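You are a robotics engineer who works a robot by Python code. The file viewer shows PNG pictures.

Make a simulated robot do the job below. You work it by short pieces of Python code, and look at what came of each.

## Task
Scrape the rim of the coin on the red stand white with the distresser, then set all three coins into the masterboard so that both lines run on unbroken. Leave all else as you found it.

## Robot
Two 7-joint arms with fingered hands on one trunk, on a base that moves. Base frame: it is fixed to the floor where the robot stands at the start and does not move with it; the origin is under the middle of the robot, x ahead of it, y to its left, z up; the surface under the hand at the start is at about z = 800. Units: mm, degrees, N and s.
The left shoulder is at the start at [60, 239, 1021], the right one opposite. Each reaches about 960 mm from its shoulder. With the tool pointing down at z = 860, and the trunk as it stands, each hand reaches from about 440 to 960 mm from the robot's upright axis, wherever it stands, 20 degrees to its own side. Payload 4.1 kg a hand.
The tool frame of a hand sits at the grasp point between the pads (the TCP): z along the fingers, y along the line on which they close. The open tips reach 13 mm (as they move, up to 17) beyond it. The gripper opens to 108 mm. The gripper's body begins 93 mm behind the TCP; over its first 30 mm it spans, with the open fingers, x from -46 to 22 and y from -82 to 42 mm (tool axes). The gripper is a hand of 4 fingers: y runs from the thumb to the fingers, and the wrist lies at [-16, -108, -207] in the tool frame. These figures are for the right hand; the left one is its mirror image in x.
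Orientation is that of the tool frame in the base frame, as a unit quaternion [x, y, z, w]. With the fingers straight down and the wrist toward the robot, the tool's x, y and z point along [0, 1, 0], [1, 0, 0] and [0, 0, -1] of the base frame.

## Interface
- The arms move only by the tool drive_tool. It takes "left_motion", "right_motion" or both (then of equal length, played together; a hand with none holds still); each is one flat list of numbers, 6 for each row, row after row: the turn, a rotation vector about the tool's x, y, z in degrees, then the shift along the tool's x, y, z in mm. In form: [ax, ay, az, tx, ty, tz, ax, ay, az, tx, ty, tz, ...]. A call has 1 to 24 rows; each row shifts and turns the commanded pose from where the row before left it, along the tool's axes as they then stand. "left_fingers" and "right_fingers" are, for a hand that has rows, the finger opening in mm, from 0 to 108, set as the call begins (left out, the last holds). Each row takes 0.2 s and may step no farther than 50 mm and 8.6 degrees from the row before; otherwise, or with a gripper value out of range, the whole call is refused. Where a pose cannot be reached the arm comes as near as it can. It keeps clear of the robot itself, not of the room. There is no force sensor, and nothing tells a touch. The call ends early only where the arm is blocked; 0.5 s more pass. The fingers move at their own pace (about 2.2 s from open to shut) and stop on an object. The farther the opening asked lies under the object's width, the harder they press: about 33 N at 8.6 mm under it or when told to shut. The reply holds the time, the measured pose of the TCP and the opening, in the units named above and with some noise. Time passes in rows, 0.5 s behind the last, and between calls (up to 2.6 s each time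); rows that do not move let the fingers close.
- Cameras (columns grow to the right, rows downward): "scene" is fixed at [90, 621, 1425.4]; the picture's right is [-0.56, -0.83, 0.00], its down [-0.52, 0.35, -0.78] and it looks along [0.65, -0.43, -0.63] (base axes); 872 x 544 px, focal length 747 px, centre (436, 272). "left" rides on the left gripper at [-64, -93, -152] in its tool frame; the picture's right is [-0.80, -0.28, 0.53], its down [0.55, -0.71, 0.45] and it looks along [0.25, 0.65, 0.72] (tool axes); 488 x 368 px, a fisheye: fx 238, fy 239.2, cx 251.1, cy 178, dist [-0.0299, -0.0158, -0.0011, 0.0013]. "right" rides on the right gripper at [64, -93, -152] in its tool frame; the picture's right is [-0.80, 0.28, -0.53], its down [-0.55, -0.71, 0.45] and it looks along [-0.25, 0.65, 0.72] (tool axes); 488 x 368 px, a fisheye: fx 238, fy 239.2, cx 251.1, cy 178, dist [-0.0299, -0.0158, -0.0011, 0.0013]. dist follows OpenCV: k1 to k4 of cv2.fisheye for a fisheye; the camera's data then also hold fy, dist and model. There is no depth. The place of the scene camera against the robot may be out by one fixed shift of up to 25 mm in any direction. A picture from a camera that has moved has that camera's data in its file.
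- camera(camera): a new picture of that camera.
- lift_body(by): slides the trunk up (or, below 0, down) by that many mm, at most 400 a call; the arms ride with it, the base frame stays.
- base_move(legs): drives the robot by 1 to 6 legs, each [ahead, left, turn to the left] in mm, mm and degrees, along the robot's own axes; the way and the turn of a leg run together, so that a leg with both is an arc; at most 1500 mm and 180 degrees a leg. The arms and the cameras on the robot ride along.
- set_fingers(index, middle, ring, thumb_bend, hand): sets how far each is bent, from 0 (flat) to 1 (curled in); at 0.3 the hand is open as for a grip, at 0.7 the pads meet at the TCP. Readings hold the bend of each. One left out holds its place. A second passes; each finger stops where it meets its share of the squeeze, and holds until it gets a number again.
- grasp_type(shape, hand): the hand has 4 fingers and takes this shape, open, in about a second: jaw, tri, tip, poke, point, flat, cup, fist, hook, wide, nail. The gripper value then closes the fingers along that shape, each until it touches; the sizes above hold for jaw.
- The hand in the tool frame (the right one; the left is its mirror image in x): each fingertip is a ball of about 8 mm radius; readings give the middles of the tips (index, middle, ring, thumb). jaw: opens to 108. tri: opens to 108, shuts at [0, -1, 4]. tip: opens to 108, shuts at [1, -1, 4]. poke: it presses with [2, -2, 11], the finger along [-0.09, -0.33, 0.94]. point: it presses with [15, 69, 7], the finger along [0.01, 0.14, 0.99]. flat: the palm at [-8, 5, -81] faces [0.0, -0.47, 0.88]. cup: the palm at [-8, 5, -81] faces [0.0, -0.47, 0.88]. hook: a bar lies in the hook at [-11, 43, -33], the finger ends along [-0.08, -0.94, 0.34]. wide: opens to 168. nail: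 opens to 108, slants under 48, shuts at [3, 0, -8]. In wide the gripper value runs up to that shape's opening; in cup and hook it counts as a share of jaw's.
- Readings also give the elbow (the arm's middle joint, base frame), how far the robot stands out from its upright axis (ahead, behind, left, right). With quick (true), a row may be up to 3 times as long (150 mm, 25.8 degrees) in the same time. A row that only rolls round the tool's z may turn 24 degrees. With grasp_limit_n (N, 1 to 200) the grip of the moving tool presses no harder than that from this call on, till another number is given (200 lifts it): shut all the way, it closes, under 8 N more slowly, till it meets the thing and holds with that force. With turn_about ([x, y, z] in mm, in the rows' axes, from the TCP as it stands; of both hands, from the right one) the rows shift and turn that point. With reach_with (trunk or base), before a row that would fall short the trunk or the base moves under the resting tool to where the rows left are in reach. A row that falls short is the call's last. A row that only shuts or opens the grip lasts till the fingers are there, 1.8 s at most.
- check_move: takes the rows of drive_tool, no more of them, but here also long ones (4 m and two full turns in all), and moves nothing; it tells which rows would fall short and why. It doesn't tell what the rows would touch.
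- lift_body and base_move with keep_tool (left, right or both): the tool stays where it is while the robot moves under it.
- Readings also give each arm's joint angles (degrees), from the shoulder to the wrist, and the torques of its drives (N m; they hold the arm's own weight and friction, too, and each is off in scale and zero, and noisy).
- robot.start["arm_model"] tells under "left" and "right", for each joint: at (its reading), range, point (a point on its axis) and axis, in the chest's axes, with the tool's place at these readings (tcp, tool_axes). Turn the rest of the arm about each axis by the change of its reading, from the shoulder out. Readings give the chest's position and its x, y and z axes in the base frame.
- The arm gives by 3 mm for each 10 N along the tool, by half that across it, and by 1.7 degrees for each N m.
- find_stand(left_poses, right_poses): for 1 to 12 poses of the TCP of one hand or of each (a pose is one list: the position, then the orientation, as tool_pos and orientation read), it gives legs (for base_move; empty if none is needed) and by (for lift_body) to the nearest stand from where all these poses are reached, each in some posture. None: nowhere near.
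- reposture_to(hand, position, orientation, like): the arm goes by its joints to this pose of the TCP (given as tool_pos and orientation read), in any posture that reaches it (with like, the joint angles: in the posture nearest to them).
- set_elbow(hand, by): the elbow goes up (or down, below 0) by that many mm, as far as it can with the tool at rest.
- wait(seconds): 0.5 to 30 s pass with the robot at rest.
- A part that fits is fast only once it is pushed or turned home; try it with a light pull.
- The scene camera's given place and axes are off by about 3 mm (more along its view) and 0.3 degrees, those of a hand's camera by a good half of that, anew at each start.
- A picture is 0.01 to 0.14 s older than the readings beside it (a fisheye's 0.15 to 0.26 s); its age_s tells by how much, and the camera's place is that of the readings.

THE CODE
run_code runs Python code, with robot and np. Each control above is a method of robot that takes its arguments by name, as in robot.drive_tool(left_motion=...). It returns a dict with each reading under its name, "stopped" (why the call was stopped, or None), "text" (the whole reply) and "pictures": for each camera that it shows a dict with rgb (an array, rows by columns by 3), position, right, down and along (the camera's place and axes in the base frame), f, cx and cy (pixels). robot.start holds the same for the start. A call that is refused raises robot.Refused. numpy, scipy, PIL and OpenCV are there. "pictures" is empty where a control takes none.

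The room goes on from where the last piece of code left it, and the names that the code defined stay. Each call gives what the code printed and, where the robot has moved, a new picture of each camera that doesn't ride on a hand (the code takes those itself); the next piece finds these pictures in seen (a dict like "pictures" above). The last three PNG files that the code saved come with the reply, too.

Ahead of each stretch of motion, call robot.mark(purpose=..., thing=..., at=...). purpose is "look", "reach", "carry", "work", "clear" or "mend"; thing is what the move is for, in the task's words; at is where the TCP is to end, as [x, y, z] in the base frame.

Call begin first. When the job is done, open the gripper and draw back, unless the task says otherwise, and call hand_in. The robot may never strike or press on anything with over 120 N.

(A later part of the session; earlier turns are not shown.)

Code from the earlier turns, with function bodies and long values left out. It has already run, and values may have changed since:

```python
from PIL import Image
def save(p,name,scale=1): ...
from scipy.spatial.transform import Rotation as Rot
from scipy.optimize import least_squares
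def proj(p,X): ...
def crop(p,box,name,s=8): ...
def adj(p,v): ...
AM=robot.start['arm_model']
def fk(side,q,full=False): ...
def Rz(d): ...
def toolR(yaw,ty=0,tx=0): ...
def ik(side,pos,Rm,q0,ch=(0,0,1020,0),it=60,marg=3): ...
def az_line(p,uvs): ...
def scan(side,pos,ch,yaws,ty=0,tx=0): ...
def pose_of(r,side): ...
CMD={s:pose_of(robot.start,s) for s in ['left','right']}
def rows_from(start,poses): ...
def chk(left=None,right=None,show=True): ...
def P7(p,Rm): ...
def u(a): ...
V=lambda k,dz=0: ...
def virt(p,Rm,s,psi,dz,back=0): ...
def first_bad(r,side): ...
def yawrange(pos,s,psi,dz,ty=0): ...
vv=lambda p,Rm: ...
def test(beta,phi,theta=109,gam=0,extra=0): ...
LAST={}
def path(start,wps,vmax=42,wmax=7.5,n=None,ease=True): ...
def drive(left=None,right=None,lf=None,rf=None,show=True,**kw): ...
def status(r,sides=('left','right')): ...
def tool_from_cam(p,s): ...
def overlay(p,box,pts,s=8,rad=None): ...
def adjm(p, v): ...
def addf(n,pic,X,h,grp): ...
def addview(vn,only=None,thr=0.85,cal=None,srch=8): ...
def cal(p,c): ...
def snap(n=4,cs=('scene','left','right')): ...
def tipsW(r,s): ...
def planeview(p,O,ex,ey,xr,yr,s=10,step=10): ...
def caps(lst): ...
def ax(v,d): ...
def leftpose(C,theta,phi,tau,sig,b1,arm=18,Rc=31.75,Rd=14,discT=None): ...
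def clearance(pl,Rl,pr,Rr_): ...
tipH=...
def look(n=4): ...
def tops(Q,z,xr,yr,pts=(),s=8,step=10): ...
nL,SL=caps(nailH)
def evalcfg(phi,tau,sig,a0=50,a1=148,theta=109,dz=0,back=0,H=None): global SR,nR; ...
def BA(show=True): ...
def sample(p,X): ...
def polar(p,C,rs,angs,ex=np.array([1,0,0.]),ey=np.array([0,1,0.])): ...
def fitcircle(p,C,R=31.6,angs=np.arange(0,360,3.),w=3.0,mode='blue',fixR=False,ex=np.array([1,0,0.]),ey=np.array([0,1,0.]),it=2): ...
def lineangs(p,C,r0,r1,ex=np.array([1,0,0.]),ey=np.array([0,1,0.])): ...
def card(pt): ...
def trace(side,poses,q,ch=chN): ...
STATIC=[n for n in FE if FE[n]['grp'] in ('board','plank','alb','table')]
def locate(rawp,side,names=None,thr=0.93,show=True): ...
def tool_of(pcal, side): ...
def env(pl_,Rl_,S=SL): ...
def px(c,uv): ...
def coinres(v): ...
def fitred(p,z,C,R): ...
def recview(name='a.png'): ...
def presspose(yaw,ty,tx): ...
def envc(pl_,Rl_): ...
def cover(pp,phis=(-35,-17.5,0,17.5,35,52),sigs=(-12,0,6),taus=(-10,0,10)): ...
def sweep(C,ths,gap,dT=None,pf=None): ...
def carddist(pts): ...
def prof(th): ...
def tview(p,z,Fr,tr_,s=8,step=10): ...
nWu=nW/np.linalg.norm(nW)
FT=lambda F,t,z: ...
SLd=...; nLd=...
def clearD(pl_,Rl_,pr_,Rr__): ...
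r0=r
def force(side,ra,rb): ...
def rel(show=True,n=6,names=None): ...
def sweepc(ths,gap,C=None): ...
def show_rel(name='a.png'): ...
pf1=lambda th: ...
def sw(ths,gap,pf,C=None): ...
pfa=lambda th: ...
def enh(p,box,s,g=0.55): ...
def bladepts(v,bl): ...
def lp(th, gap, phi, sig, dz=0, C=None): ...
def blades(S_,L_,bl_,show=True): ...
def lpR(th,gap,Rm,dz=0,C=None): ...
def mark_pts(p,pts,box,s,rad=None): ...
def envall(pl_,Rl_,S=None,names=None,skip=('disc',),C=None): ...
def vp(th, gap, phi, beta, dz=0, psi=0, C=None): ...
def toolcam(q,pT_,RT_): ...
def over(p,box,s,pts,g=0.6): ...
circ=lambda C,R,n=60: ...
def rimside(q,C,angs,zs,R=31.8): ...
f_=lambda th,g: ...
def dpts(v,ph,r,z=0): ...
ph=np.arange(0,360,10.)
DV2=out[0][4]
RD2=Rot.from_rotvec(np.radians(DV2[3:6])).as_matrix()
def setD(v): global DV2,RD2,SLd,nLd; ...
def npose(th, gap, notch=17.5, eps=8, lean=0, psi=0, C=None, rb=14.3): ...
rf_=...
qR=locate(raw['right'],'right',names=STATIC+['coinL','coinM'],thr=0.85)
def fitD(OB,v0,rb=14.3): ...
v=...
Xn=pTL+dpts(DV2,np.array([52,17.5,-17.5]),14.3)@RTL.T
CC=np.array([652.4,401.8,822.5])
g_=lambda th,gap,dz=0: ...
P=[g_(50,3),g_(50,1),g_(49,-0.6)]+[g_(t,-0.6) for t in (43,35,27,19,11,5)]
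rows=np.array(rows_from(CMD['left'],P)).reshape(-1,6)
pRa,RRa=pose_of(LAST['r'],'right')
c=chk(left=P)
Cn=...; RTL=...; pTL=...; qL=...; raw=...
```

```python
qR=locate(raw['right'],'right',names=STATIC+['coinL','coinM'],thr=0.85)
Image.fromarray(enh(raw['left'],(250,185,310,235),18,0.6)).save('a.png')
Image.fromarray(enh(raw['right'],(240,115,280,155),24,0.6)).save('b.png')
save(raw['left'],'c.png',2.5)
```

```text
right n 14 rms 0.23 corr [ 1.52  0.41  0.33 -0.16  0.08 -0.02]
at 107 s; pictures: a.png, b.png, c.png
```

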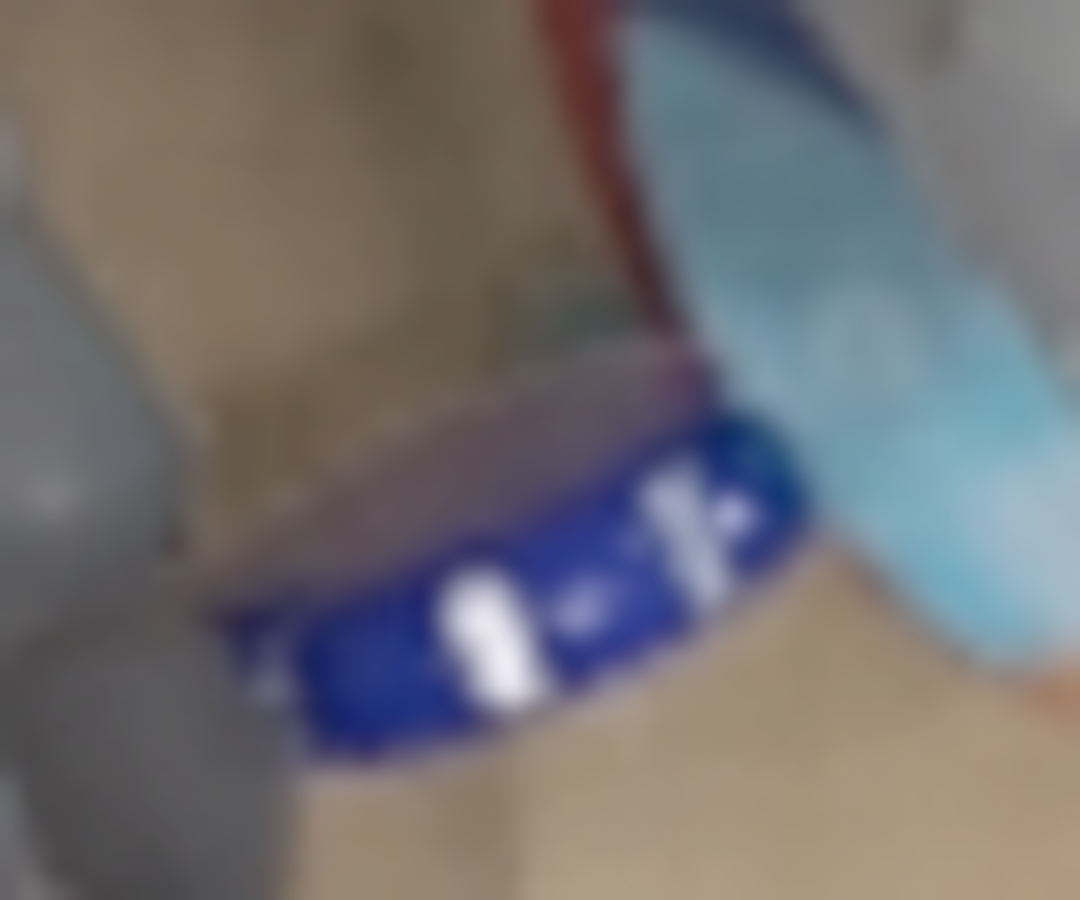

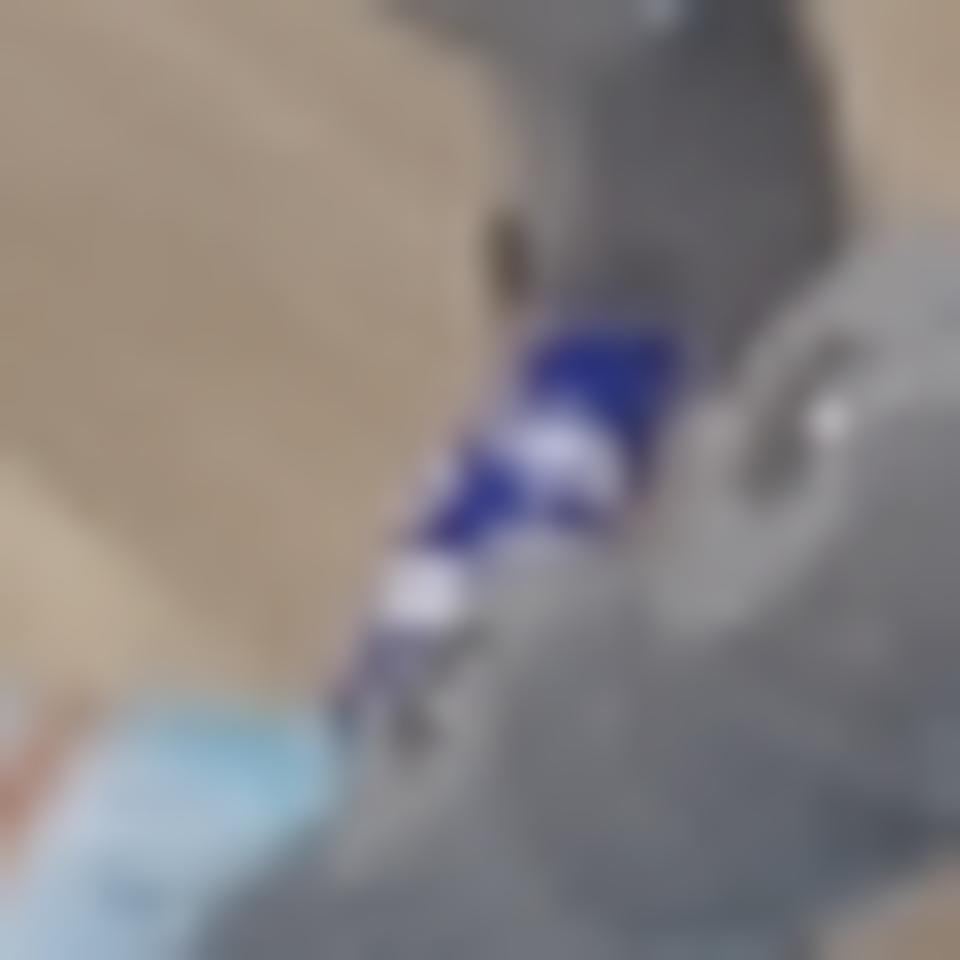

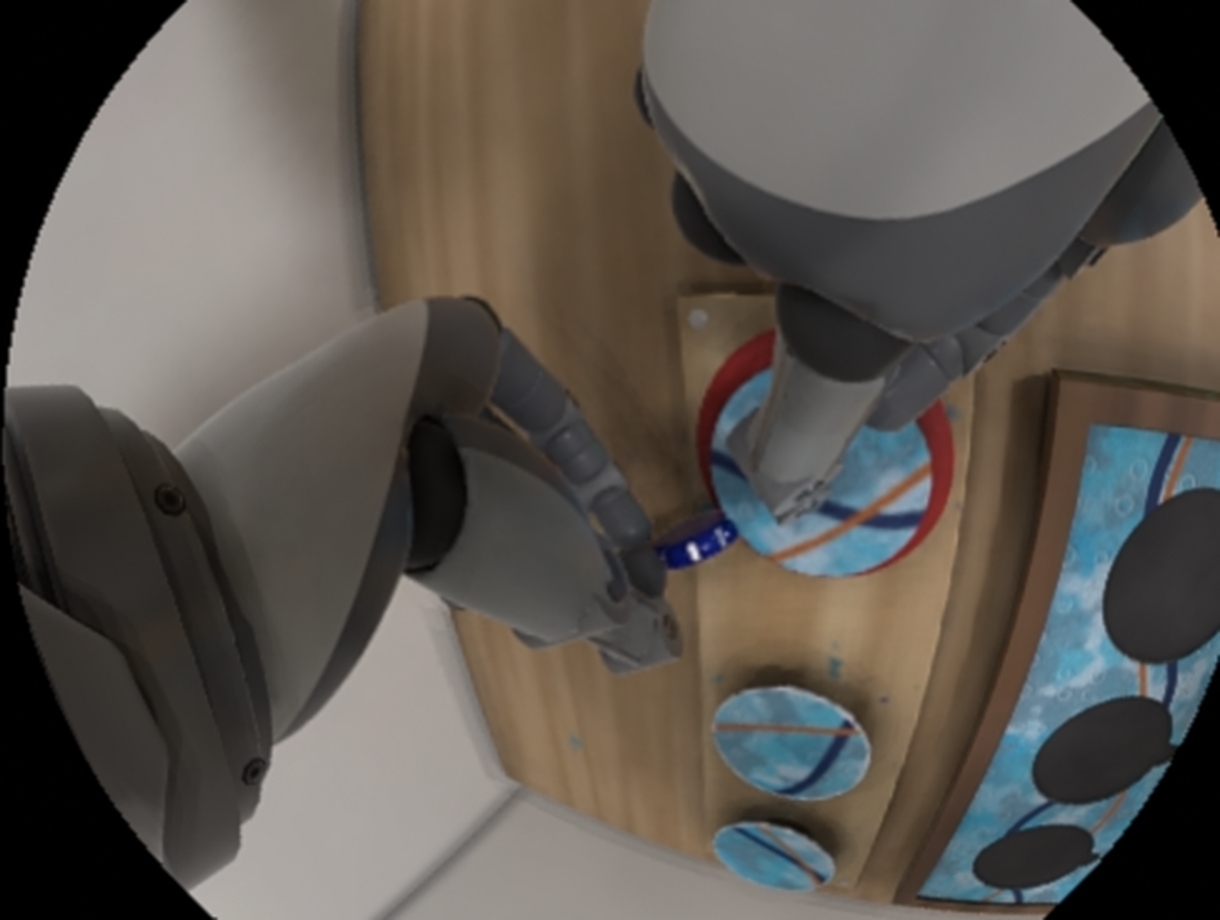

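```python
qL=locate(raw['left'],'left',names=STATIC+['coinM','coinL'],thr=0.95); pTL,RTL=tool_of(qL,'left'); print(pTL-CMD['left'][0])
Cn=fitcircle(qL,(*CC[:2],823.5),R=31.85,fixR=True)[0]; print(Cn)
v=fitD([(qL,[122,87,52],np.array([(270,685),(492,640),(688,533)])/18+[250,185]-0.5,[1,.3,.3]),
        (qR,[87,52],np.array([(555,452),(445,605)])/24+[240,115]-0.5,[.5,1.])],DV2)
Xn=pTL+dpts(v,np.array([52,17.5,-17.5]),14.3)@RTL.T; print(Xn.round(1),np.linalg.norm((Xn-Cn)[:,:2],axis=1).round(1)-31.8)
Rv=Rot.from_rotvec(np.radians(v[3:6])).as_matrix()
print('disc normal',(RTL@Rv[:,2]).round(2),'centre',(pTL+RTL@v[:3]).round(1),np.linalg.norm((pTL+RTL@v[:3]-Cn)[:2])-31.8,np.degrees(np.arctan2(*(Xn[1]-Cn)[1::-1])))
pts=[(pTL+dpts(v,ph,r_,z)@RTL.T,c_) for r_,z,c_ in((15,-3,(255,255,0)),(15,3,(0,255,0)),(16,0,(0,255,255)))]+[(Xn,(255,0,0)),(circ(Cn,31.8,180),(255,255,255))]
Image.fromarray(over(qL,(250,185,310,235),18,pts,0.7)).save('a.png')
```

```text
few features ['bcorner', 'coinM']
[0.71959845 3.36831836 0.81414107]
[653.0206688 403.7091408 823.5      ]
[-20.    0.9  -0.3  33.6  12.9   5.1] [ 2.1 -0.5  1.1 -0.2 -1.3  0.8  1.1 -0.   1.2  0.3 -0.8  0.7  0.6 -0.
 -0.1  1.3]
[[685.4 413.4 830.1]
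 [683.9 412.4 821.8]
 [687.4 411.1 814.1]] [2.  0.3 3.4]
disc normal [ 0.06  0.99 -0.13] centre [698.  411.8 823.6] 13.94581676570927 15.744541454475506
at 107 s; pictures: a.png
```

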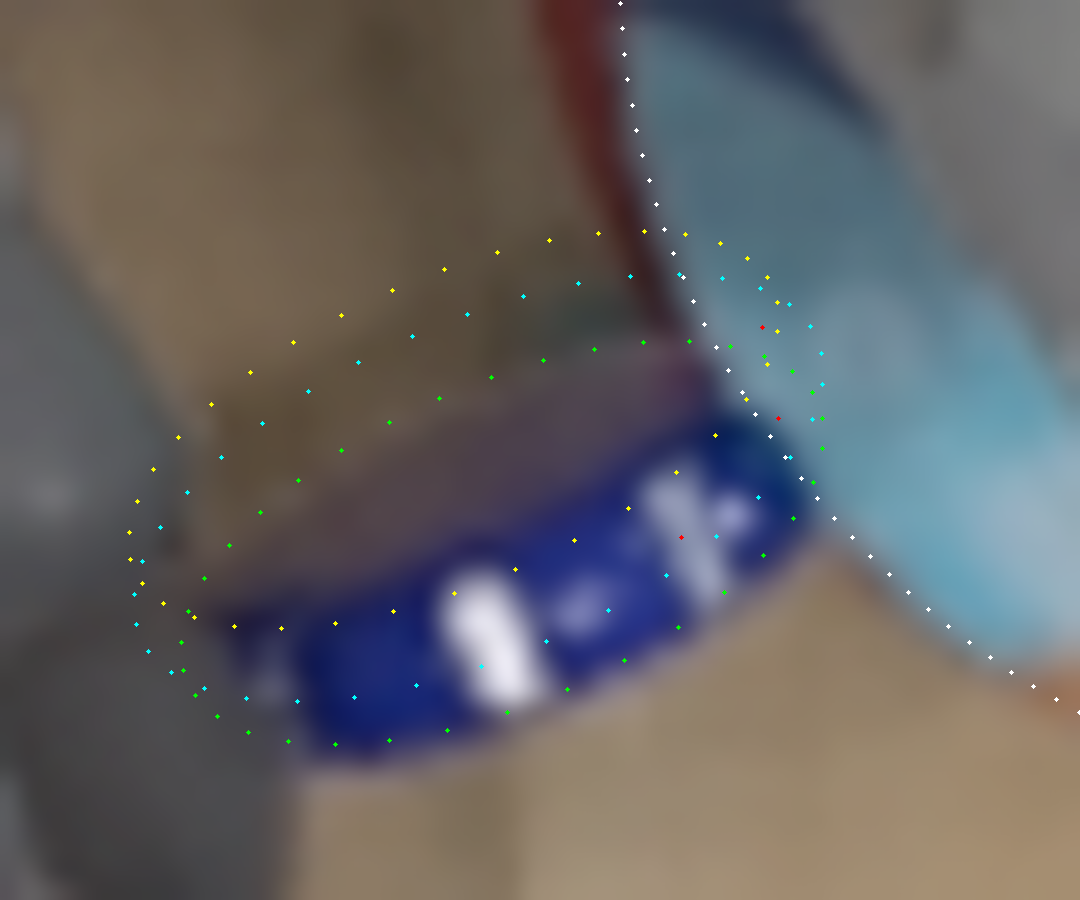

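```python
seq=[(13,0),(21,0),(29,0),(37,0),(45,0),(53,0),(60,0.5),(53,1.2),(45,1.2),(37,1.2),(29,1.2),(21,1.2),(13,0.6),(21,-0.8),(29,-0.8),(37,-0.8),(45,-0.8),(53,-0.8),(60,0),(53,0.5),(45,0.5),(37,0.5),(29,0.5),(21,0.5),(13,0.5),(6,0.5)]
P=[g_(t,-1.0,dz) for t,dz in seq]
print(min(envall(*p)[0] for p in P),min(clearD(*p,pRa,RRa)[0] for p in P))
r=drive(left=P[:19]); print(force('left',rf_,r),force('right',r0,r))
raw,Q,qL,pTL,RTL,Cn=rel(n=12)
Image.fromarray(enh(raw['left'],(240,130,390,260),8,0.7)).save('a.png')
crop(raw['right'],(200,90,300,190),'c.png',10)
```

```text
2.4 16
t 111.7 stopped None chest [40.4, 136.0, 1022.3]
left [678.9 460.5 831.6] err [1.5 0.8 0.7] rot [ 0.1  -0.01  0.09] w 0.1 tips [[-2.5, 8.4, -7.1], [9.0, -1.4, -62.5], [27.3, -3.7, -70.5], [-2.3, -7.5, -9.2]] bend [0.73, 1.0, 1.0, 0.26] 
   q [83.2, 37.0, -73.1, 82.7, 71.7, -103.1, 28.6] tau [27.49, 6.47, 11.72, 0.29, -0.76, -0.31, 0.13]
[-1.8 -2.1 -0.2] [  1.8  -0.1 -17.1]
left n 8 rms 0.17 corr [ 0.37 -0.59 -0.12  0.24 -0.1   0.24]
coin [653.5 401.9 823.5] e 0.12 100 disc [671.7 442.2 828.2] gap -1.84 az 65.8 tool err [1.6 0.1 0.4] {'navy': [-18.6], 'orange': [54.5]}
at 112 s; pictures: scene, a.png, c.png
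```

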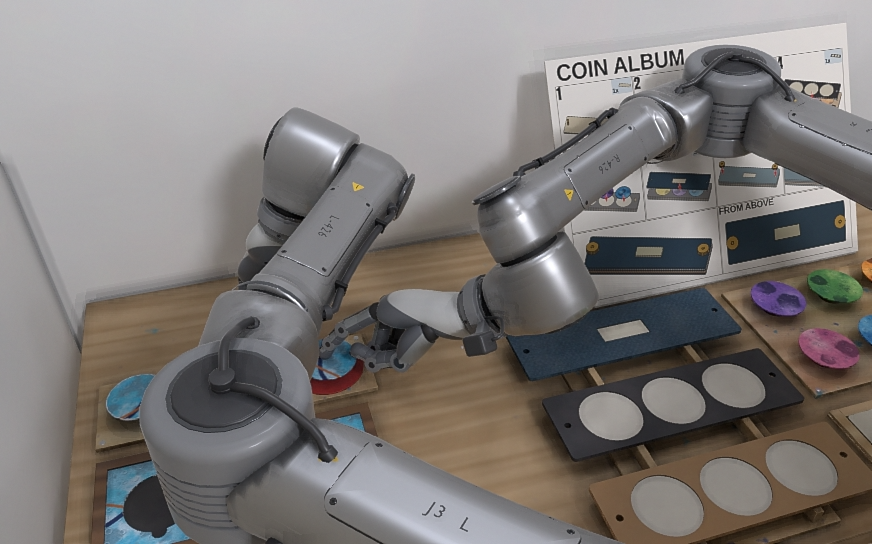

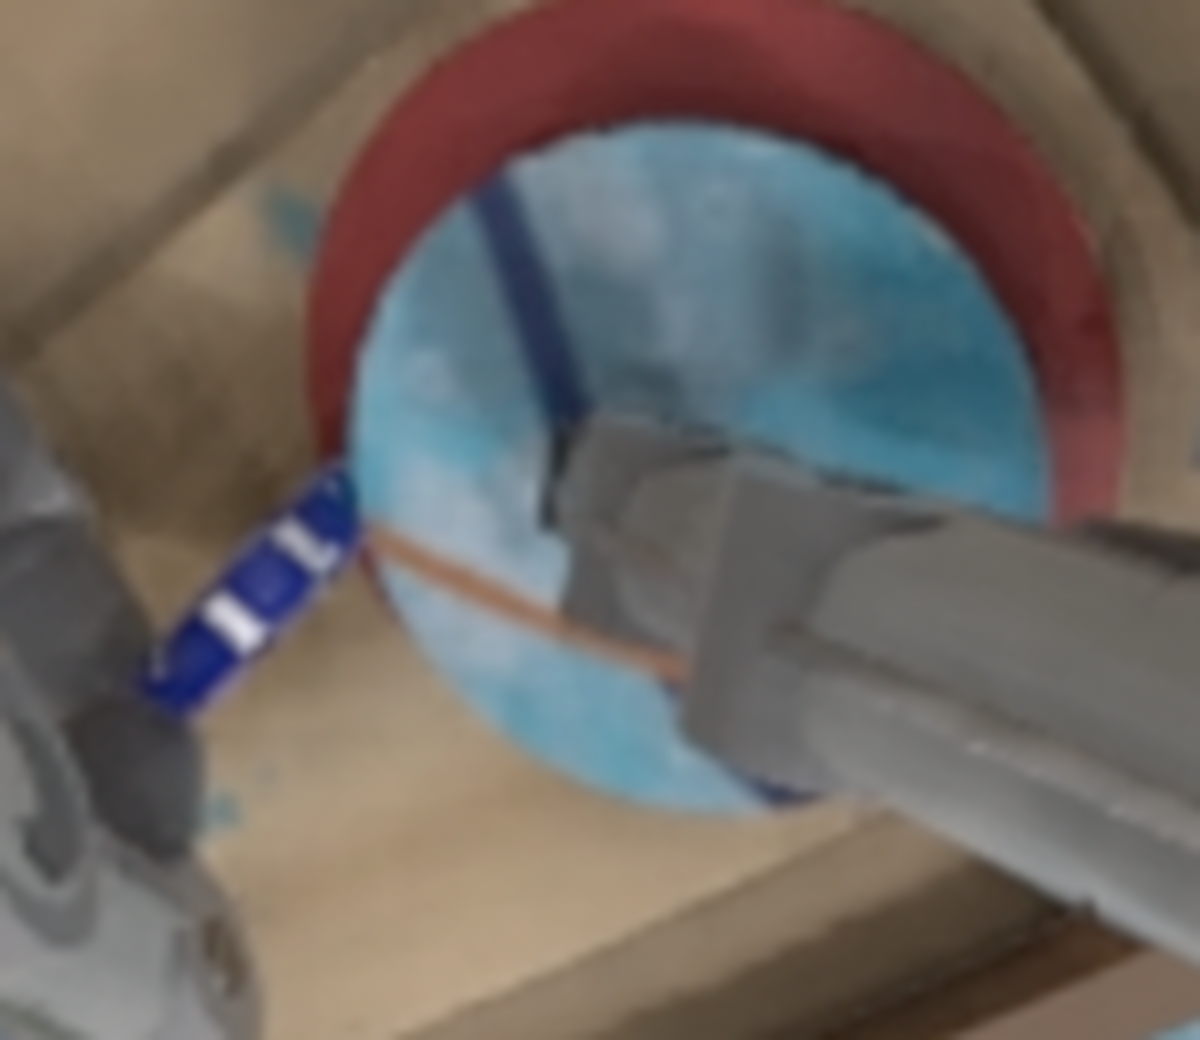

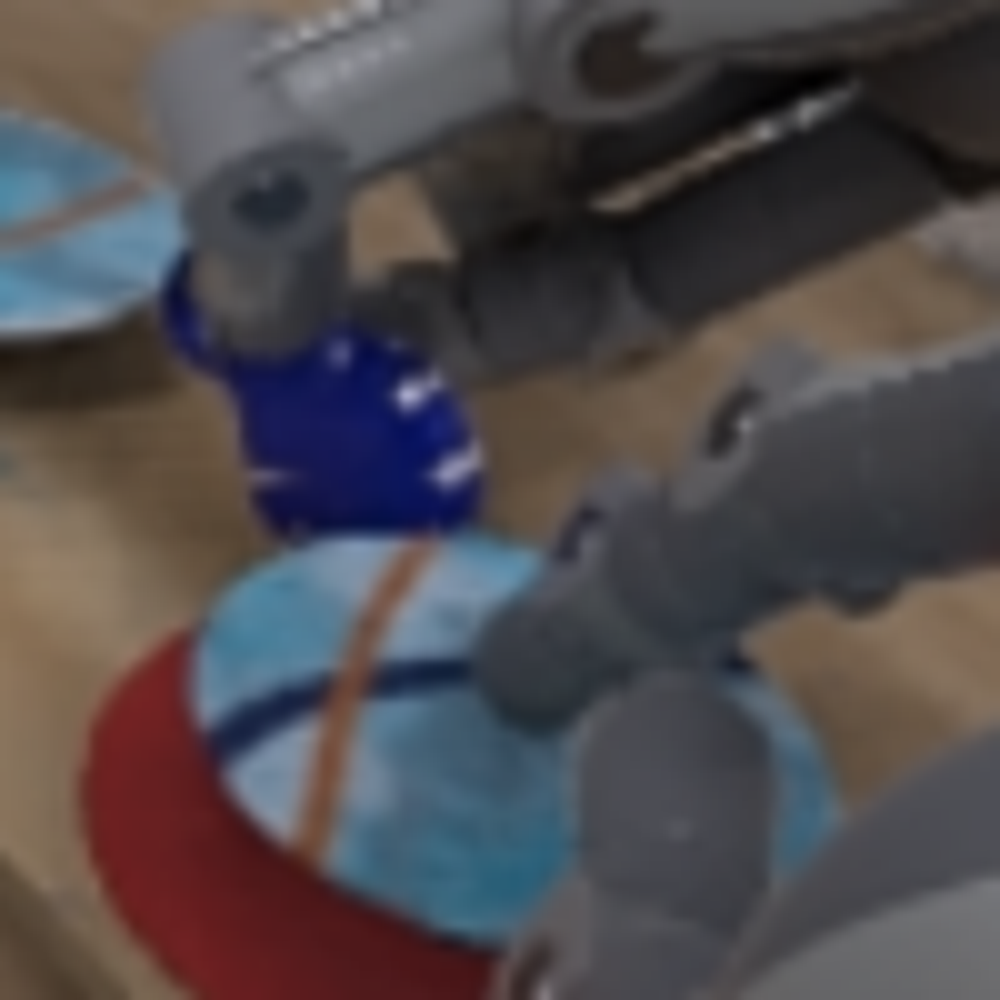

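```python
body=[c for c in tipH if c[0] in('palm','flange','wrist','cam','bracket','curl')]
def tipM(w,side='right'):
    h=w/2+7; s=(h-10.5)/(39-10.5); I=lambda a,b:tuple(np.array(a,float)+(np.array(b,float)-np.array(a))*s)
    i0,i1,i2=I((1,10.5,4),(1,39,4)),I((2,22,-12),(2,48,-14)),I((4,36,-38),(4,50,-40))
    t0,t1,t2=I((1,-10.5,3),(-3,-39,3)),I((0,-27,-13),(-4,-50,-18)),I((-3,-38,-48),(-5,-50,-50))
    H=body+[('index',i0,i1,7.5,9),('index',i1,i2,9,10),('index',i2,(9,30,-82),10,11),('thumb',t0,t1,8,11),('thumb',t1,t2,11,13),('thumb',t2,(0,-28,-100),15,21)]
    n,S=caps(H)
    if side=='left': S=S*[-1,1,1,1]
    return n,S
def cl2(pa,Ra,A,pb,Rb,B):
    a=pa+A[1][:,:3]@Ra.T; b=pb+B[1][:,:3]@Rb.T
    D=np.linalg.norm(a[:,None]-b[None],axis=2)-A[1][:,3][:,None]-B[1][:,3][None]; i,j=np.unravel_index(D.argmin(),D.shape); return round(D[i,j],1),A[0][i],B[0][j]
setD([-19.8,1.2,-4.0,43,7,0])
qLn=np.array(LAST['r']['left_joint angles']); qRn=np.array(LAST['r']['right_joint angles']); ch=(*LAST['r']['chest position'],12.1)
def hand_over(X,RL,alpha,off=(0,0)):
    pL=X-RL@DV2[:3]; Rd=RL@RD2; xd,yd,zd=Rd.T
    a=np.radians(alpha); back=-xd*np.cos(a)+yd*np.sin(a); zR=-back; yR=-zd; RR=np.stack([np.cross(yR,zR),yR,zR],1)
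    return (pL,RL),(X+Rd@[off[0],off[1],0]-RR@[1,-0.5,3.5],RR)
RL=toolR(-20,60); print(RL.round(2)); RL=toolR(-20,-60); print(RL.round(2))
L_,R_=hand_over(np.array([600,360,880.]),toolR(-20,-60),50); print(R_[1].round(2))
```

```text
[[ 0.17  0.94  0.3 ]
 [ 0.47 -0.34  0.81]
 [ 0.87  0.   -0.5 ]]
[[ 0.17  0.94 -0.3 ]
 [ 0.47 -0.34 -0.81]
 [-0.87  0.   -0.5 ]]
[[-0.5   0.83 -0.22]
 [ 0.09  0.3   0.95]
 [ 0.86  0.46 -0.23]]
at 112 s; pictures: none, as the robot has not moved
```

```python
def follow(side,start,goal,q,ch_):
    for p in path(start,[goal],vmax=60,wmax=14,ease=False): q,e,pts=ik(side,p[0],p[1],q,ch_)
    return q,e,pts
def envx(p,Rm,M):
    n,S=M; A=p+S[:,:3]@Rm.T; rr=S[:,3]; t=A@nWu
    alb=(np.hypot(np.maximum(t-410,0),np.maximum(A[:,2]-832,0))-rr); k=alb.argmin()
    e=envall(p,Rm,S,n,skip=()); return e if e[0]<alb[k] else (round(alb[k],1),'album',n[k])
rng={s:np.array(AM[s]['range']) for s in('left','right')}
marg=lambda s,q:round(min((q-rng[s][:,0]).min(),(rng[s][:,1]-q).min()))
MLd=(nLd,SLd); MLh=(list(nL),SL); RW=tipM(30)
X=np.array([590,365,885.]); res_=[]
for yaw in (-50,-35,-20,0):
  for ty in (-45,-60):
    for tx in (0,20,40):
      for al in (45,70):
        L_,R_=hand_over(X,toolR(yaw,ty,tx),al)
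        a=follow('left',CMD['left'],L_,qLn.copy(),ch); b=follow('right',CMD['right'],R_,qRn.copy(),ch)
        e1,e2=envx(*L_,MLd),envx(*R_,RW)
        if min(e1[0],e2[0])>5 and max(a[1],b[1])<2:
            print(yaw,ty,tx,al,cl2(*L_,MLh,*R_,RW),e1,e2,'L',a[0].round(),a[2][3].round(),'R',b[0].round(),b[2][3].round(),carddist(b[2]))
```

```text
at 112 s; pictures: none, as the robot has not moved
```

```python
for yaw,ty,tx,al in ((-35,-45,0,45),(-35,-60,0,45),(-35,-60,20,45),(-35,-60,-20,45),(-10,-60,-20,45),(-10,-60,-40,45),(10,-60,-20,45),(10,-70,-20,45),(-60,-60,0,45)):
        L_,R_=hand_over(X,toolR(yaw,ty,tx),al)
        a=follow('left',CMD['left'],L_,qLn.copy(),ch); b=follow('right',CMD['right'],R_,qRn.copy(),ch)
        e1,e2=envx(*L_,MLd),envx(*R_,RW)
        print(yaw,ty,tx,al,cl2(*L_,MLh,*R_,RW),e1,e2,'\n   L',round(a[1]),a[0].round(),a[2][3].round(),'R',round(b[1]),b[0].round(),b[2][3].round(),carddist(b[2]),R_[1][:,2].round(2))
print(rng['right'].T)
```

```text
-35 -45 0 45 (np.float64(6.1), 'index', 'index') (np.float64(40.1), 'coinR', 'tab') (np.float64(-68.0), 'album', 'wrist') 
   L 0 [ 52.  53. -33. 101. 112. -69.  16.] [285. 686. 927.] R 0 [  24.   16.  -28.  109. -161.   13. -113.] [ 361. -124.  696.] 93 [ 0.1   0.99 -0.08]
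-35 -60 0 45 (np.float64(6.1), 'index', 'index') (np.float64(27.2), 'coinR', 'curl') (np.float64(-15.0), 'album', 'wrist') 
   L 0 [ 49.  49. -30.  94. 122. -71.  15.] [285. 674. 898.] R 0 [  32.   21.  -29.  116. -161.   36. -104.] [ 409. -138.  732.] 62 [ 0.07  0.95 -0.3 ]
-35 -60 20 45 (np.float64(6.1), 'index', 'index') (np.float64(22.3), 'coinR', 'curl') (np.float64(-15.5), 'album', 'wrist') 
   L 0 [ 61.  42. -37.  76. 127. -93.   9.] [352. 629. 934.] R 0 [ 137.  -12. -143.  118. -159.   89.   71.] [ 351.  230. 1209.] 188 [ 0.32  0.92 -0.24]
-35 -60 -20 45 (np.float64(6.1), 'index', 'index') (np.float64(30.1), 'coinR', 'curl') (np.float64(-2.3), 'album', 'wrist') 
   L 0 [ 36.  53. -25. 110. 111. -48.  23.] [217. 698. 864.] R 0 [  57.   44.  -56.  108. -160.   13.  -81.] [ 516. -203.  908.] 14 [-0.16  0.9  -0.4 ]
-10 -60 -20 45 (np.float64(6.1), 'index', 'index') (np.float64(33.1), 'coinR', 'curl') (np.float64(-2.3), 'album', 'wrist') 
   L 0 [ 25.  55. -29. 128.  55. -34.  74.] [159. 703. 834.] R 0 [  88.   42.  -97.   83. -135.  -36.  -85.] [ 556. -131. 1067.] 2 [-0.53  0.75 -0.4 ]
-10 -60 -40 45 (np.float64(6.1), 'index', 'index') (np.float64(28.7), 'table', 'wrist') (np.float64(11.9), 'back', 'wrist') 
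   L 0 [ 15.  41. -28. 131.  12. -37.  94.] [129. 636. 743.] R 0 [ 101.   31. -117.   67. -134.  -62.  -84.] [ 551.  -39. 1122.] 27 [-0.65  0.56 -0.52]
10 -60 -20 45 (np.float64(6.1), 'index', 'index') (np.float64(40.1), 'frame', 'curl') (np.float64(-2.3), 'album', 'wrist') 
   L 0 [ 21.  47. -33. 135.  14. -49. 105.] [151. 670. 784.] R 0 [  98.   28. -117.   60. -132.  -69.  -75.] [ 554.  -25. 1098.] 22 [-0.75  0.52 -0.4 ]
10 -70 -20 45 (np.float64(6.1), 'index', 'index') (np.float64(29.9), 'frame', 'curl') (np.float64(3.6), 'back', 'wrist') 
   L 0 [ 15.  41. -28. 133.  15. -43. 105.] [132. 639. 747.] R 105 [  44.   11.  -13.   77.  -94.   77. -169.] [456. -51. 772.] 12 [-0.74  0.45 -0.51]
-60 -60 0 45 (np.float64(6.1), 'index', 'index') (np.float64(27.2), 'coinR', 'curl') (np.float64(-15.0), 'album', 'wrist') 
   L 0 [ 62.  39. -36.  69. 130. -97.  -4.] [366. 612. 931.] R 0 [ 125.    4. -127.  118. -161.   97.   35.] [ 441.  151. 1213.] 216 [ 0.47  0.83 -0.3 ]
[[ -66.  -23. -147.    2. -164. -115. -172.]
 [ 170.  147.  147.  144.  164.  115.  172.]]
at 112 s; pictures: none, as the robot has not moved
```

```python
CS=np.array([655.4,402.3,822.5]); RC=tipM(6); LC=tipM(63.6,'left')
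for yaw in (-30,-15,0,15,30):
  for ty in (35,50):
    Rm=toolR(yaw,ty); p=CS+[0,0,12]+46*u(yaw-90)-Rm@[1,0,3.5]
    b=follow('right',CMD['right'],(p,Rm),qRn.copy(),ch)
    cl=[cl2(CS+[0,0,12]+[0,0,3.5],toolR(yaw+d),LC,p,Rm,RC) for d in (-55,-45,0,30,45,55)]
    print(yaw,ty,envx(p,Rm,RC),round(b[1]),b[0].round(),b[2][3].round(),carddist(b[2]),[(int(c[0]),c[1],c[2]) for c in cl])
```

```text
-30 35 (np.float64(9.3), 'coinR', 'thumb') 0 [  83.   24.  -67.  100. -143.   98.  -42.] [ 556.  -23. 1012.] 87 [(-3, 'index', 'index'), (4, 'index', 'index'), (-17, 'cam', 'cam'), (-28, 'wrist', 'cam'), (-42, 'wrist', 'cam'), (-40, 'wrist', 'cam')]
-30 50 (np.float64(9.3), 'coinR', 'thumb') 0 [  75.   26.  -65.  109. -158.   96.  -33.] [553. -53. 967.] 59 [(0, 'index', 'index'), (7, 'index', 'index'), (26, 'cam', 'cam'), (8, 'cam', 'cam'), (-1, 'wrist', 'cam'), (-8, 'wrist', 'cam')]
-15 35 (np.float64(9.7), 'coinR', 'thumb') 0 [  82.   32.  -67.  102. -140.   82.  -54.] [ 560.  -73. 1019.] 75 [(-3, 'index', 'index'), (4, 'index', 'index'), (-17, 'cam', 'cam'), (-28, 'wrist', 'cam'), (-42, 'wrist', 'cam'), (-40, 'wrist', 'cam')]
-15 50 (np.float64(9.8), 'coinR', 'thumb') 0 [  73.   34.  -64.  110. -154.   76.  -45.] [ 553. -110.  971.] 47 [(0, 'index', 'index'), (7, 'index', 'index'), (26, 'cam', 'cam'), (8, 'cam', 'cam'), (-1, 'wrist', 'cam'), (-8, 'wrist', 'cam')]
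0 35 (np.float64(10.3), 'coinR', 'thumb') 0 [  81.   37.  -69.   99. -133.   64.  -70.] [ 559. -111. 1026.] 69 [(-3, 'index', 'index'), (4, 'index', 'index'), (-17, 'cam', 'cam'), (-28, 'wrist', 'cam'), (-42, 'wrist', 'cam'), (-40, 'wrist', 'cam')]
0 50 (np.float64(10.3), 'coinR', 'thumb') 0 [  72.   40.  -64.  104. -144.   54.  -61.] [ 549. -150.  980.] 44 [(0, 'index', 'index'), (7, 'index', 'index'), (26, 'cam', 'cam'), (8, 'cam', 'cam'), (-1, 'wrist', 'cam'), (-8, 'wrist', 'cam')]
15 35 (np.float64(10.9), 'coinR', 'thumb') 0 [  81.   40.  -72.   91. -118.   46.  -93.] [ 557. -128. 1034.] 51 [(-3, 'index', 'index'), (4, 'index', 'index'), (-17, 'cam', 'cam'), (-28, 'wrist', 'cam'), (-42, 'wrist', 'cam'), (-40, 'wrist', 'cam')]
15 50 (np.float64(10.9), 'coinR', 'thumb') 0 [  75.   43.  -71.   92. -120.   32.  -88.] [ 549. -161. 1000.] 24 [(0, 'index', 'index'), (7, 'index', 'index'), (26, 'cam', 'cam'), (8, 'cam', 'cam'), (-1, 'wrist', 'cam'), (-8, 'wrist', 'cam')]
30 35 (np.float64(11.5), 'coinR', 'thumb') 0 [  82.   40.  -77.   79.  -90.   35. -130.] [ 558. -125. 1031.] 29 [(-3, 'index', 'index'), (4, 'index', 'index'), (-17, 'cam', 'cam'), (-28, 'wrist', 'cam'), (-42, 'wrist', 'cam'), (-40, 'wrist', 'cam')]
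30 50 (np.float64(11.6), 'coinR', 'thumb') 0 [  72.   40.  -72.   78.  -74.   27. -144.] [ 548. -149.  974.] 1 [(0, 'index', 'index'), (7, 'index', 'index'), (26, 'cam', 'cam'), (8, 'cam', 'cam'), (-1, 'wrist', 'cam'), (-8, 'wrist', 'cam')]
at 112 s; pictures: none, as the robot has not moved
```

```python
import time
def from_right(X,RR,alpha,side=1,off=(0,0)):
    # nose lies toward the right hand's +x; side=+1: it comes from +y_d, -1: from -y_d
    nu=np.radians(180-alpha); nose=RR[:,2]*np.cos(nu)+RR[:,0]*np.sin(nu); xd=-nose
    zd=-side*RR[:,1]; yd=np.cross(zd,xd); Rd=np.stack([xd,yd,zd],1); RL=Rd@RD2.T
    return (X-RL@DV2[:3],RL),(X+Rd@[off[0],off[1],0]-RR@[1,-0.5,3.5],RR)
for side in (1,-1):
    for al in (50,65,80,90,100):
        L_,R_=from_right(np.zeros(3),toolR(0),al,side); print(side,al,cl2(*L_,MLh,*R_,RW),cl2(*L_,MLh,*R_,RC),'angle between hands',round(np.degrees(np.arccos(L_[1][:,2]@R_[1][:,2]))))
```

```text
1 50 (np.float64(6.2), 'index', 'index') (np.float64(4.8), 'thumb', 'thumb') angle between hands 126
1 65 (np.float64(6.2), 'indexP', 'index') (np.float64(4.7), 'thumb', 'thumb') angle between hands 132
1 80 (np.float64(4.2), 'indexP', 'index') (np.float64(4.1), 'index', 'index') angle between hands 134
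1 90 (np.float64(2.9), 'indexP', 'index') (np.float64(2.0), 'index', 'index') angle between hands 133
1 100 (np.float64(0.4), 'indexP', 'index') (np.float64(-0.7), 'index', 'index') angle between hands 131
-1 50 (np.float64(5.8), 'index', 'thumb') (np.float64(4.7), 'index', 'thumb') angle between hands 63
-1 65 (np.float64(-21.2), 'cam', 'wrist') (np.float64(-21.2), 'cam', 'wrist') angle between hands 55
-1 80 (np.float64(-53.1), 'wrist', 'wrist') (np.float64(-53.1), 'wrist', 'wrist') angle between hands 49
-1 90 (np.float64(-82.7), 'wrist', 'wrist') (np.float64(-82.7), 'wrist', 'wrist') angle between hands 47
-1 100 (np.float64(-95.5), 'wrist', 'wrist') (np.float64(-95.5), 'wrist', 'wrist') angle between hands 46
at 112 s; pictures: none, as the robot has not moved
```

```python
t0=time.time(); good=[]
for side,al in ((1,85),(-1,40)):
  for yaw in (-60,-40,-20,0,20,40,60):
    for ty in (-20,0,20,40,60,75):
      for tx in (-40,-20,0,20,40):
        RR=toolR(yaw,ty,tx)
        for zz in (860,890,930):
            X=np.array([570,375,zz*1.]); L_,R_=from_right(X,RR,al,side)
            e1,e2=envx(*L_,MLd),envx(*R_,RW)
            if min(e1[0],e2[0])>10: break
        else: continue
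        a=follow('left',CMD['left'],L_,qLn.copy(),ch)
        if a[1]>2: continue
        b=follow('right',CMD['right'],R_,qRn.copy(),ch)
        if b[1]>2: continue
        good.append((side,yaw,ty,tx,zz,marg('left',a[0]),marg('right',b[0]),round(np.abs(a[0]-qLn).max()),round(np.abs(b[0]-qRn).max()),carddist(b[2]),a[0].round(),b[0].round(),a[2][3].round(),b[2][3].round()))
print(time.time()-t0,len(good))
for g in good:
    if min(g[5],g[6])>5 and g[9]>60: print(*g)
```

```text
3.8831090927124023 68
-1 -20 0 0 860 7 8 117 39 176 [ 103.   32. -109.  133.   68. -108.  -89.] [  99.   14.  -72.   80. -117.  107.  -68.] [ 431.  501. 1142.] [ 528.   71. 1096.]
-1 -20 20 0 890 6 13 110 35 141 [ 114.   19. -124.  130.   74. -109.  -81.] [  94.   22.  -66.   97. -125.  102.  -54.] [ 437.  399. 1186.] [ 548.   14. 1085.]
at 112 s; pictures: none, as the robot has not moved
```

```python
for g in good: print(*g[:12], g[13])
```

```text
98.   16.  -69.   88. -121.  112.  -38.] [ 532.   60. 1098.]
-1 -40 20 20 890 4 15 134 33 121 [  25.   -1.  -42.  116.  -63. -111.  131.] [  90.   23.  -61.   90. -114.  100.  -45.] [ 553.   -3. 1064.]
-1 -40 20 40 890 4 30 147 41 89 [  26.   -8.  -37.  108.  -75. -111.  112.] [  84.   30.  -60.   88. -101.   85.  -55.] [ 560.  -58. 1040.]
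-1 -20 -20 -40 890 4 3 84 44 341 [ 101.   40. -110.  140.   44. -101.  -55.] [ 122.   -4. -102.   73. -114.  112.  -73.] [ 419.  197. 1174.]
-1 -20 -20 -20 860 5 3 104 44 275 [  98.   43. -103.  139.   54.  -97.  -76.] [ 112.    1.  -91.   67. -113.  112.  -79.] [ 464.  164. 1137.]
-1 -20 -20 0 860 9 3 126 48 234 [  95.   44.  -93.  135.   70. -100.  -98.] [ 106.    5.  -81.   59. -107.  112.  -86.] [ 490.  136. 1114.]
-1 -20 0 -40 930 5 3 79 44 341 [ 114.   30. -124.  139.   48. -107.  -50.] [ 124.    2.  -98.   82. -116.  112.  -53.] [ 429.  168. 1210.]
-1 -20 0 -20 890 7 3 99 44 241 [ 108.   32. -116.  137.   56. -106.  -70.] [ 109.    9.  -83.   83. -120.  112.  -61.] [ 495.  114. 1148.]
-1 -20 0 0 860 7 8 117 39 176 [ 103.   32. -109.  133.   68. -108.  -89.] [  99.   14.  -72.   80. -117.  107.  -68.] [ 528.   71. 1096.]
-1 -20 20 -20 930 7 3 93 44 217 [ 120.   20. -130.  135.   63. -108.  -64.] [ 107.   16.  -77.   96. -127.  112.  -45.] [ 515.   72. 1154.]
-1 -20 20 0 890 6 13 110 35 141 [ 114.   19. -124.  130.   74. -109.  -81.] [  94.   22.  -66.   97. -125.  102.  -54.] [ 548.   14. 1085.]
-1 -20 20 20 890 3 27 152 33 116 [  26.  -15.  -32.  100.  -81. -112.  136.] [  91.   28.  -64.   91. -109.   88.  -65.] [ 557.  -33. 1076.]
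-1 0 -20 -40 890 5 3 74 44 269 [ 100.   33. -102.  129.   63. -110.  -45.] [ 113.    6.  -92.   94. -136.  112.  -78.] [ 476.  137. 1161.]
-1 0 -20 -20 890 5 6 95 41 240 [  96.   37.  -91.  129.   72. -110.  -66.] [ 109.   10.  -82.   85. -125.  109.  -89.] [ 496.  112. 1148.]
-1 0 -20 0 860 5 11 113 36 219 [  92.   37.  -86.  124.   81. -110.  -84.] [ 105.   10.  -81.   72. -112.  104.  -96.] [ 506.  107. 1125.]
-1 0 -20 20 860 3 11 131 51 208 [  93.   37.  -82.  118.   94. -112. -102.] [ 103.    9.  -80.   56.  -98.  104. -106.] [ 507.  110. 1110.]
-1 0 0 -40 930 4 3 75 44 255 [ 113.   24. -116.  127.   71. -111.  -46.] [ 113.   13.  -87.  102. -138.  112.  -62.] [ 493.   99. 1179.]
-1 0 0 -20 890 4 10 92 38 191 [ 107.   26. -109.  124.   77. -111.  -63.] [ 103.   17.  -76.   97. -132.  105.  -73.] [ 527.   60. 1127.]
-1 0 0 0 890 3 19 110 28 179 [ 106.   28. -102.  120.   89. -112.  -82.] [ 102.   21.  -73.   87. -114.   96.  -83.] [ 535.   35. 1130.]
-1 0 0 20 860 3 25 127 43 153 [ 104.   26. -101.  112.   99. -112.  -99.] [ 97.  21. -74.  74. -99.  90. -95.] [ 543.   26. 1101.]
-1 0 20 -20 930 3 13 94 34 158 [ 118.   16. -123.  122.   85. -112.  -65.] [  99.   24.  -69.  108. -137.  102.  -61.] [ 544.    7. 1118.]
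-1 0 20 0 890 3 29 109 19 128 [ 114.   15. -119.  115.   94. -112.  -81.] [  94.   29.  -68.  101. -122.   86.  -70.] [ 555.  -33. 1095.]
-1 0 20 20 890 3 39 128 41 116 [ 115.   14. -118.  107.  107. -112.  -99.] [  92.   32.  -68.   88. -101.   76.  -88.] [ 558.  -52. 1086.]
-1 20 -20 -40 890 3 12 65 35 214 [ 103.   27. -101.  116.   80. -112.  -36.] [ 107.   16.  -88.  111. -151.  103.  -86.] [ 517.   71. 1150.]
-1 20 -20 -20 890 3 19 83 28 220 [  99.   32.  -91.  116.   86. -112.  -54.] [ 109.   18.  -83.   98. -130.   96.  -95.] [ 515.   64. 1163.]
-1 20 -20 0 860 3 23 100 29 211 [  93.   33.  -85.  112.   92. -112.  -72.] [ 106.   15.  -82.   82. -114.   92. -106.] [ 517.   75. 1143.]
-1 20 -20 20 860 3 19 118 44 209 [  94.   34.  -82.  106.  103. -112.  -90.] [ 105.   12.  -82.   63.  -98.   96. -120.] [ 511.   96. 1125.]
-1 20 -20 40 860 3 10 139 69 212 [  98.   33.  -86.   97.  116. -112. -110.] [ 103.    4.  -83.   38.  -87.  105. -135.] [ 493.  137. 1094.]
-1 20 0 -40 930 3 11 72 33 182 [ 115.   18. -115.  111.   91. -112.  -43.] [ 104.   24.  -80.  116. -153.  101.  -75.] [ 536.   19. 1145.]
-1 20 0 -20 890 3 26 87 21 168 [ 108.   21. -108.  108.   95. -112.  -58.] [ 101.   26.  -77.  106. -135.   89.  -83.] [ 542.    3. 1135.]
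-1 20 0 0 890 3 34 104 29 171 [ 108.   23. -104.  104.  104. -112.  -76.] [ 102.   27.  -76.   92. -112.   81.  -99.] [ 541.   -1. 1142.]
-1 20 0 20 860 3 33 122 47 152 [ 105.   22. -103.   97.  113. -112.  -93.] [  99.   23.  -77.   75.  -95.   82. -115.] [ 544.   17. 1110.]
-1 20 0 40 860 3 23 144 62 137 [ 110.   19. -109.   86.  126. -112. -115.] [  97.   16.  -77.   53.  -80.   92. -132.] [ 535.   58. 1084.]
-1 20 20 -20 930 3 27 96 13 134 [ 118.   10. -123.  104.  104. -112.  -67.] [  96.   34.  -69.  113. -137.   81.  -73.] [ 553.  -59. 1118.]
-1 20 20 0 930 3 46 114 30 133 [ 119.   11. -121.   98.  115. -112.  -85.] [  96.   36.  -69.   98. -111.   69.  -93.] [ 553.  -73. 1122.]
-1 20 20 20 890 3 47 131 52 108 [ 117.    7. -125.   88.  125. -112. -103.] [  92.   32.  -72.   83.  -90.   68. -115.] [ 557.  -57. 1089.]
-1 20 20 40 890 4 35 160 70 86 [ 122.   -4. -140.   76.  144. -111. -132.] [  91.   25.  -72.   63.  -72.   80. -134.] [ 555.  -12. 1066.]
-1 40 -20 -40 890 3 3 59 19 177 [ 106.   23. -103.  100.   95. -112.  -30.] [ 105.   28.  -89.  121. -161.   84.  -91.] [ 539.   -4. 1152.]
-1 40 -20 -20 890 3 29 74 27 196 [ 101.   28.  -93.  101.   98. -112.  -46.] [ 107.   26.  -84.  108. -135.   79. -104.] [ 530.    7. 1171.]
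-1 40 -20 0 860 3 36 90 41 198 [  95.   30.  -85.  100.  101. -112.  -61.] [ 106.   21.  -84.   91. -115.   79. -118.] [ 527.   38. 1154.]
-1 40 -20 20 860 3 28 107 57 208 [  94.   32.  -81.   95.  111. -112.  -78.] [ 106.   15.  -84.   70.  -98.   87. -134.] [ 517.   78. 1139.]
-1 40 -20 40 860 3 15 126 73 223 [  96.   32.  -84.   87.  123. -112.  -98.] [ 105.    4.  -85.   44.  -88.  100. -150.] [ 492.  135. 1107.]
-1 40 0 -40 930 3 5 73 17 142 [ 116.   12. -120.   93.  108. -112.  -44.] [  98.   35.  -79.  123. -159.   77.  -83.] [ 550.  -65. 1132.]
-1 40 0 -20 890 3 29 85 20 147 [ 110.   16. -112.   91.  110. -112.  -56.] [  99.   34.  -78.  110. -135.   67.  -97.] [ 549.  -56. 1136.]
-1 40 0 0 890 3 48 101 42 159 [ 109.   19. -107.   87.  118. -112.  -72.] [ 101.   31.  -78.   93. -107.   67. -119.] [ 546.  -33. 1143.]
-1 40 0 20 860 3 36 118 59 146 [ 106.   18. -107.   80.  126. -112.  -89.] [  99.   24.  -79.   74.  -90.   76. -136.] [ 544.   12. 1113.]
-1 40 0 40 860 3 19 142 76 156 [ 111.   14. -118.   69.  143. -112. -114.] [  99.   13.  -80.   49.  -78.   92. -153.] [ 526.   78. 1089.]
-1 40 20 -20 930 3 33 102 15 119 [ 119.    2. -132.   85.  124. -112.  -73.] [  93.   42.  -71.  111. -130.   55.  -92.] [ 552. -115. 1114.]
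-1 40 20 0 890 3 50 118 43 114 [ 116.    0. -134.   76.  133. -112.  -90.] [  93.   38.  -76.   94. -100.   51. -120.] [ 555.  -93. 1104.]
-1 60 -20 -40 890 3 3 55 59 40 [ 107.   18. -108.   83.  110. -112.  -27.] [  70.   36.  -57.  122. -161.   59. -136.] [ 549. -126.  959.]
-1 60 -20 -20 860 3 23 66 37 165 [  99.   24.  -96.   86.  106. -112.  -37.] [ 103.   34.  -87.  112. -141.   57. -114.] [ 543.  -45. 1156.]
-1 60 -20 0 860 3 38 80 57 186 [  95.   28.  -86.   87.  109. -112.  -51.] [ 106.   27.  -86.   96. -114.   64. -134.] [ 535.   -1. 1162.]
-1 60 -20 20 860 3 22 95 72 203 [  92.   31.  -79.   85.  116. -112.  -66.] [ 106.   18.  -85.   76.  -98.   78. -150.] [ 523.   56. 1147.]
-1 60 -20 40 860 3 9 112 86 225 [  92.   32.  -78.   80.  125. -112.  -83.] [ 106.    7.  -86.   52.  -89.   94. -163.] [ 496.  125. 1120.]
-1 60 0 -40 890 3 3 75 27 71 [ 112.    3. -131.   71.  126. -112.  -47.] [  81.   43.  -70.  120. -161.   47. -104.] [ 555. -144. 1038.]
-1 60 0 -20 890 3 37 86 40 141 [ 111.    9. -122.   71.  128. -112.  -58.] [  99.   41.  -82.  107. -126.   42. -117.] [ 547. -100. 1142.]
-1 60 0 0 860 3 29 98 66 137 [ 106.   13. -114.   69.  131. -112.  -69.] [  98.   34.  -82.   91.  -99.   52. -143.] [ 551.  -54. 1125.]
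-1 60 0 20 860 3 13 115 82 140 [ 107.   14. -116.   63.  142. -112.  -87.] [  98.   24.  -80.   72.  -84.   71. -159.] [ 545.   10. 1110.]
at 112 s; pictures: none, as the robot has not moved
```

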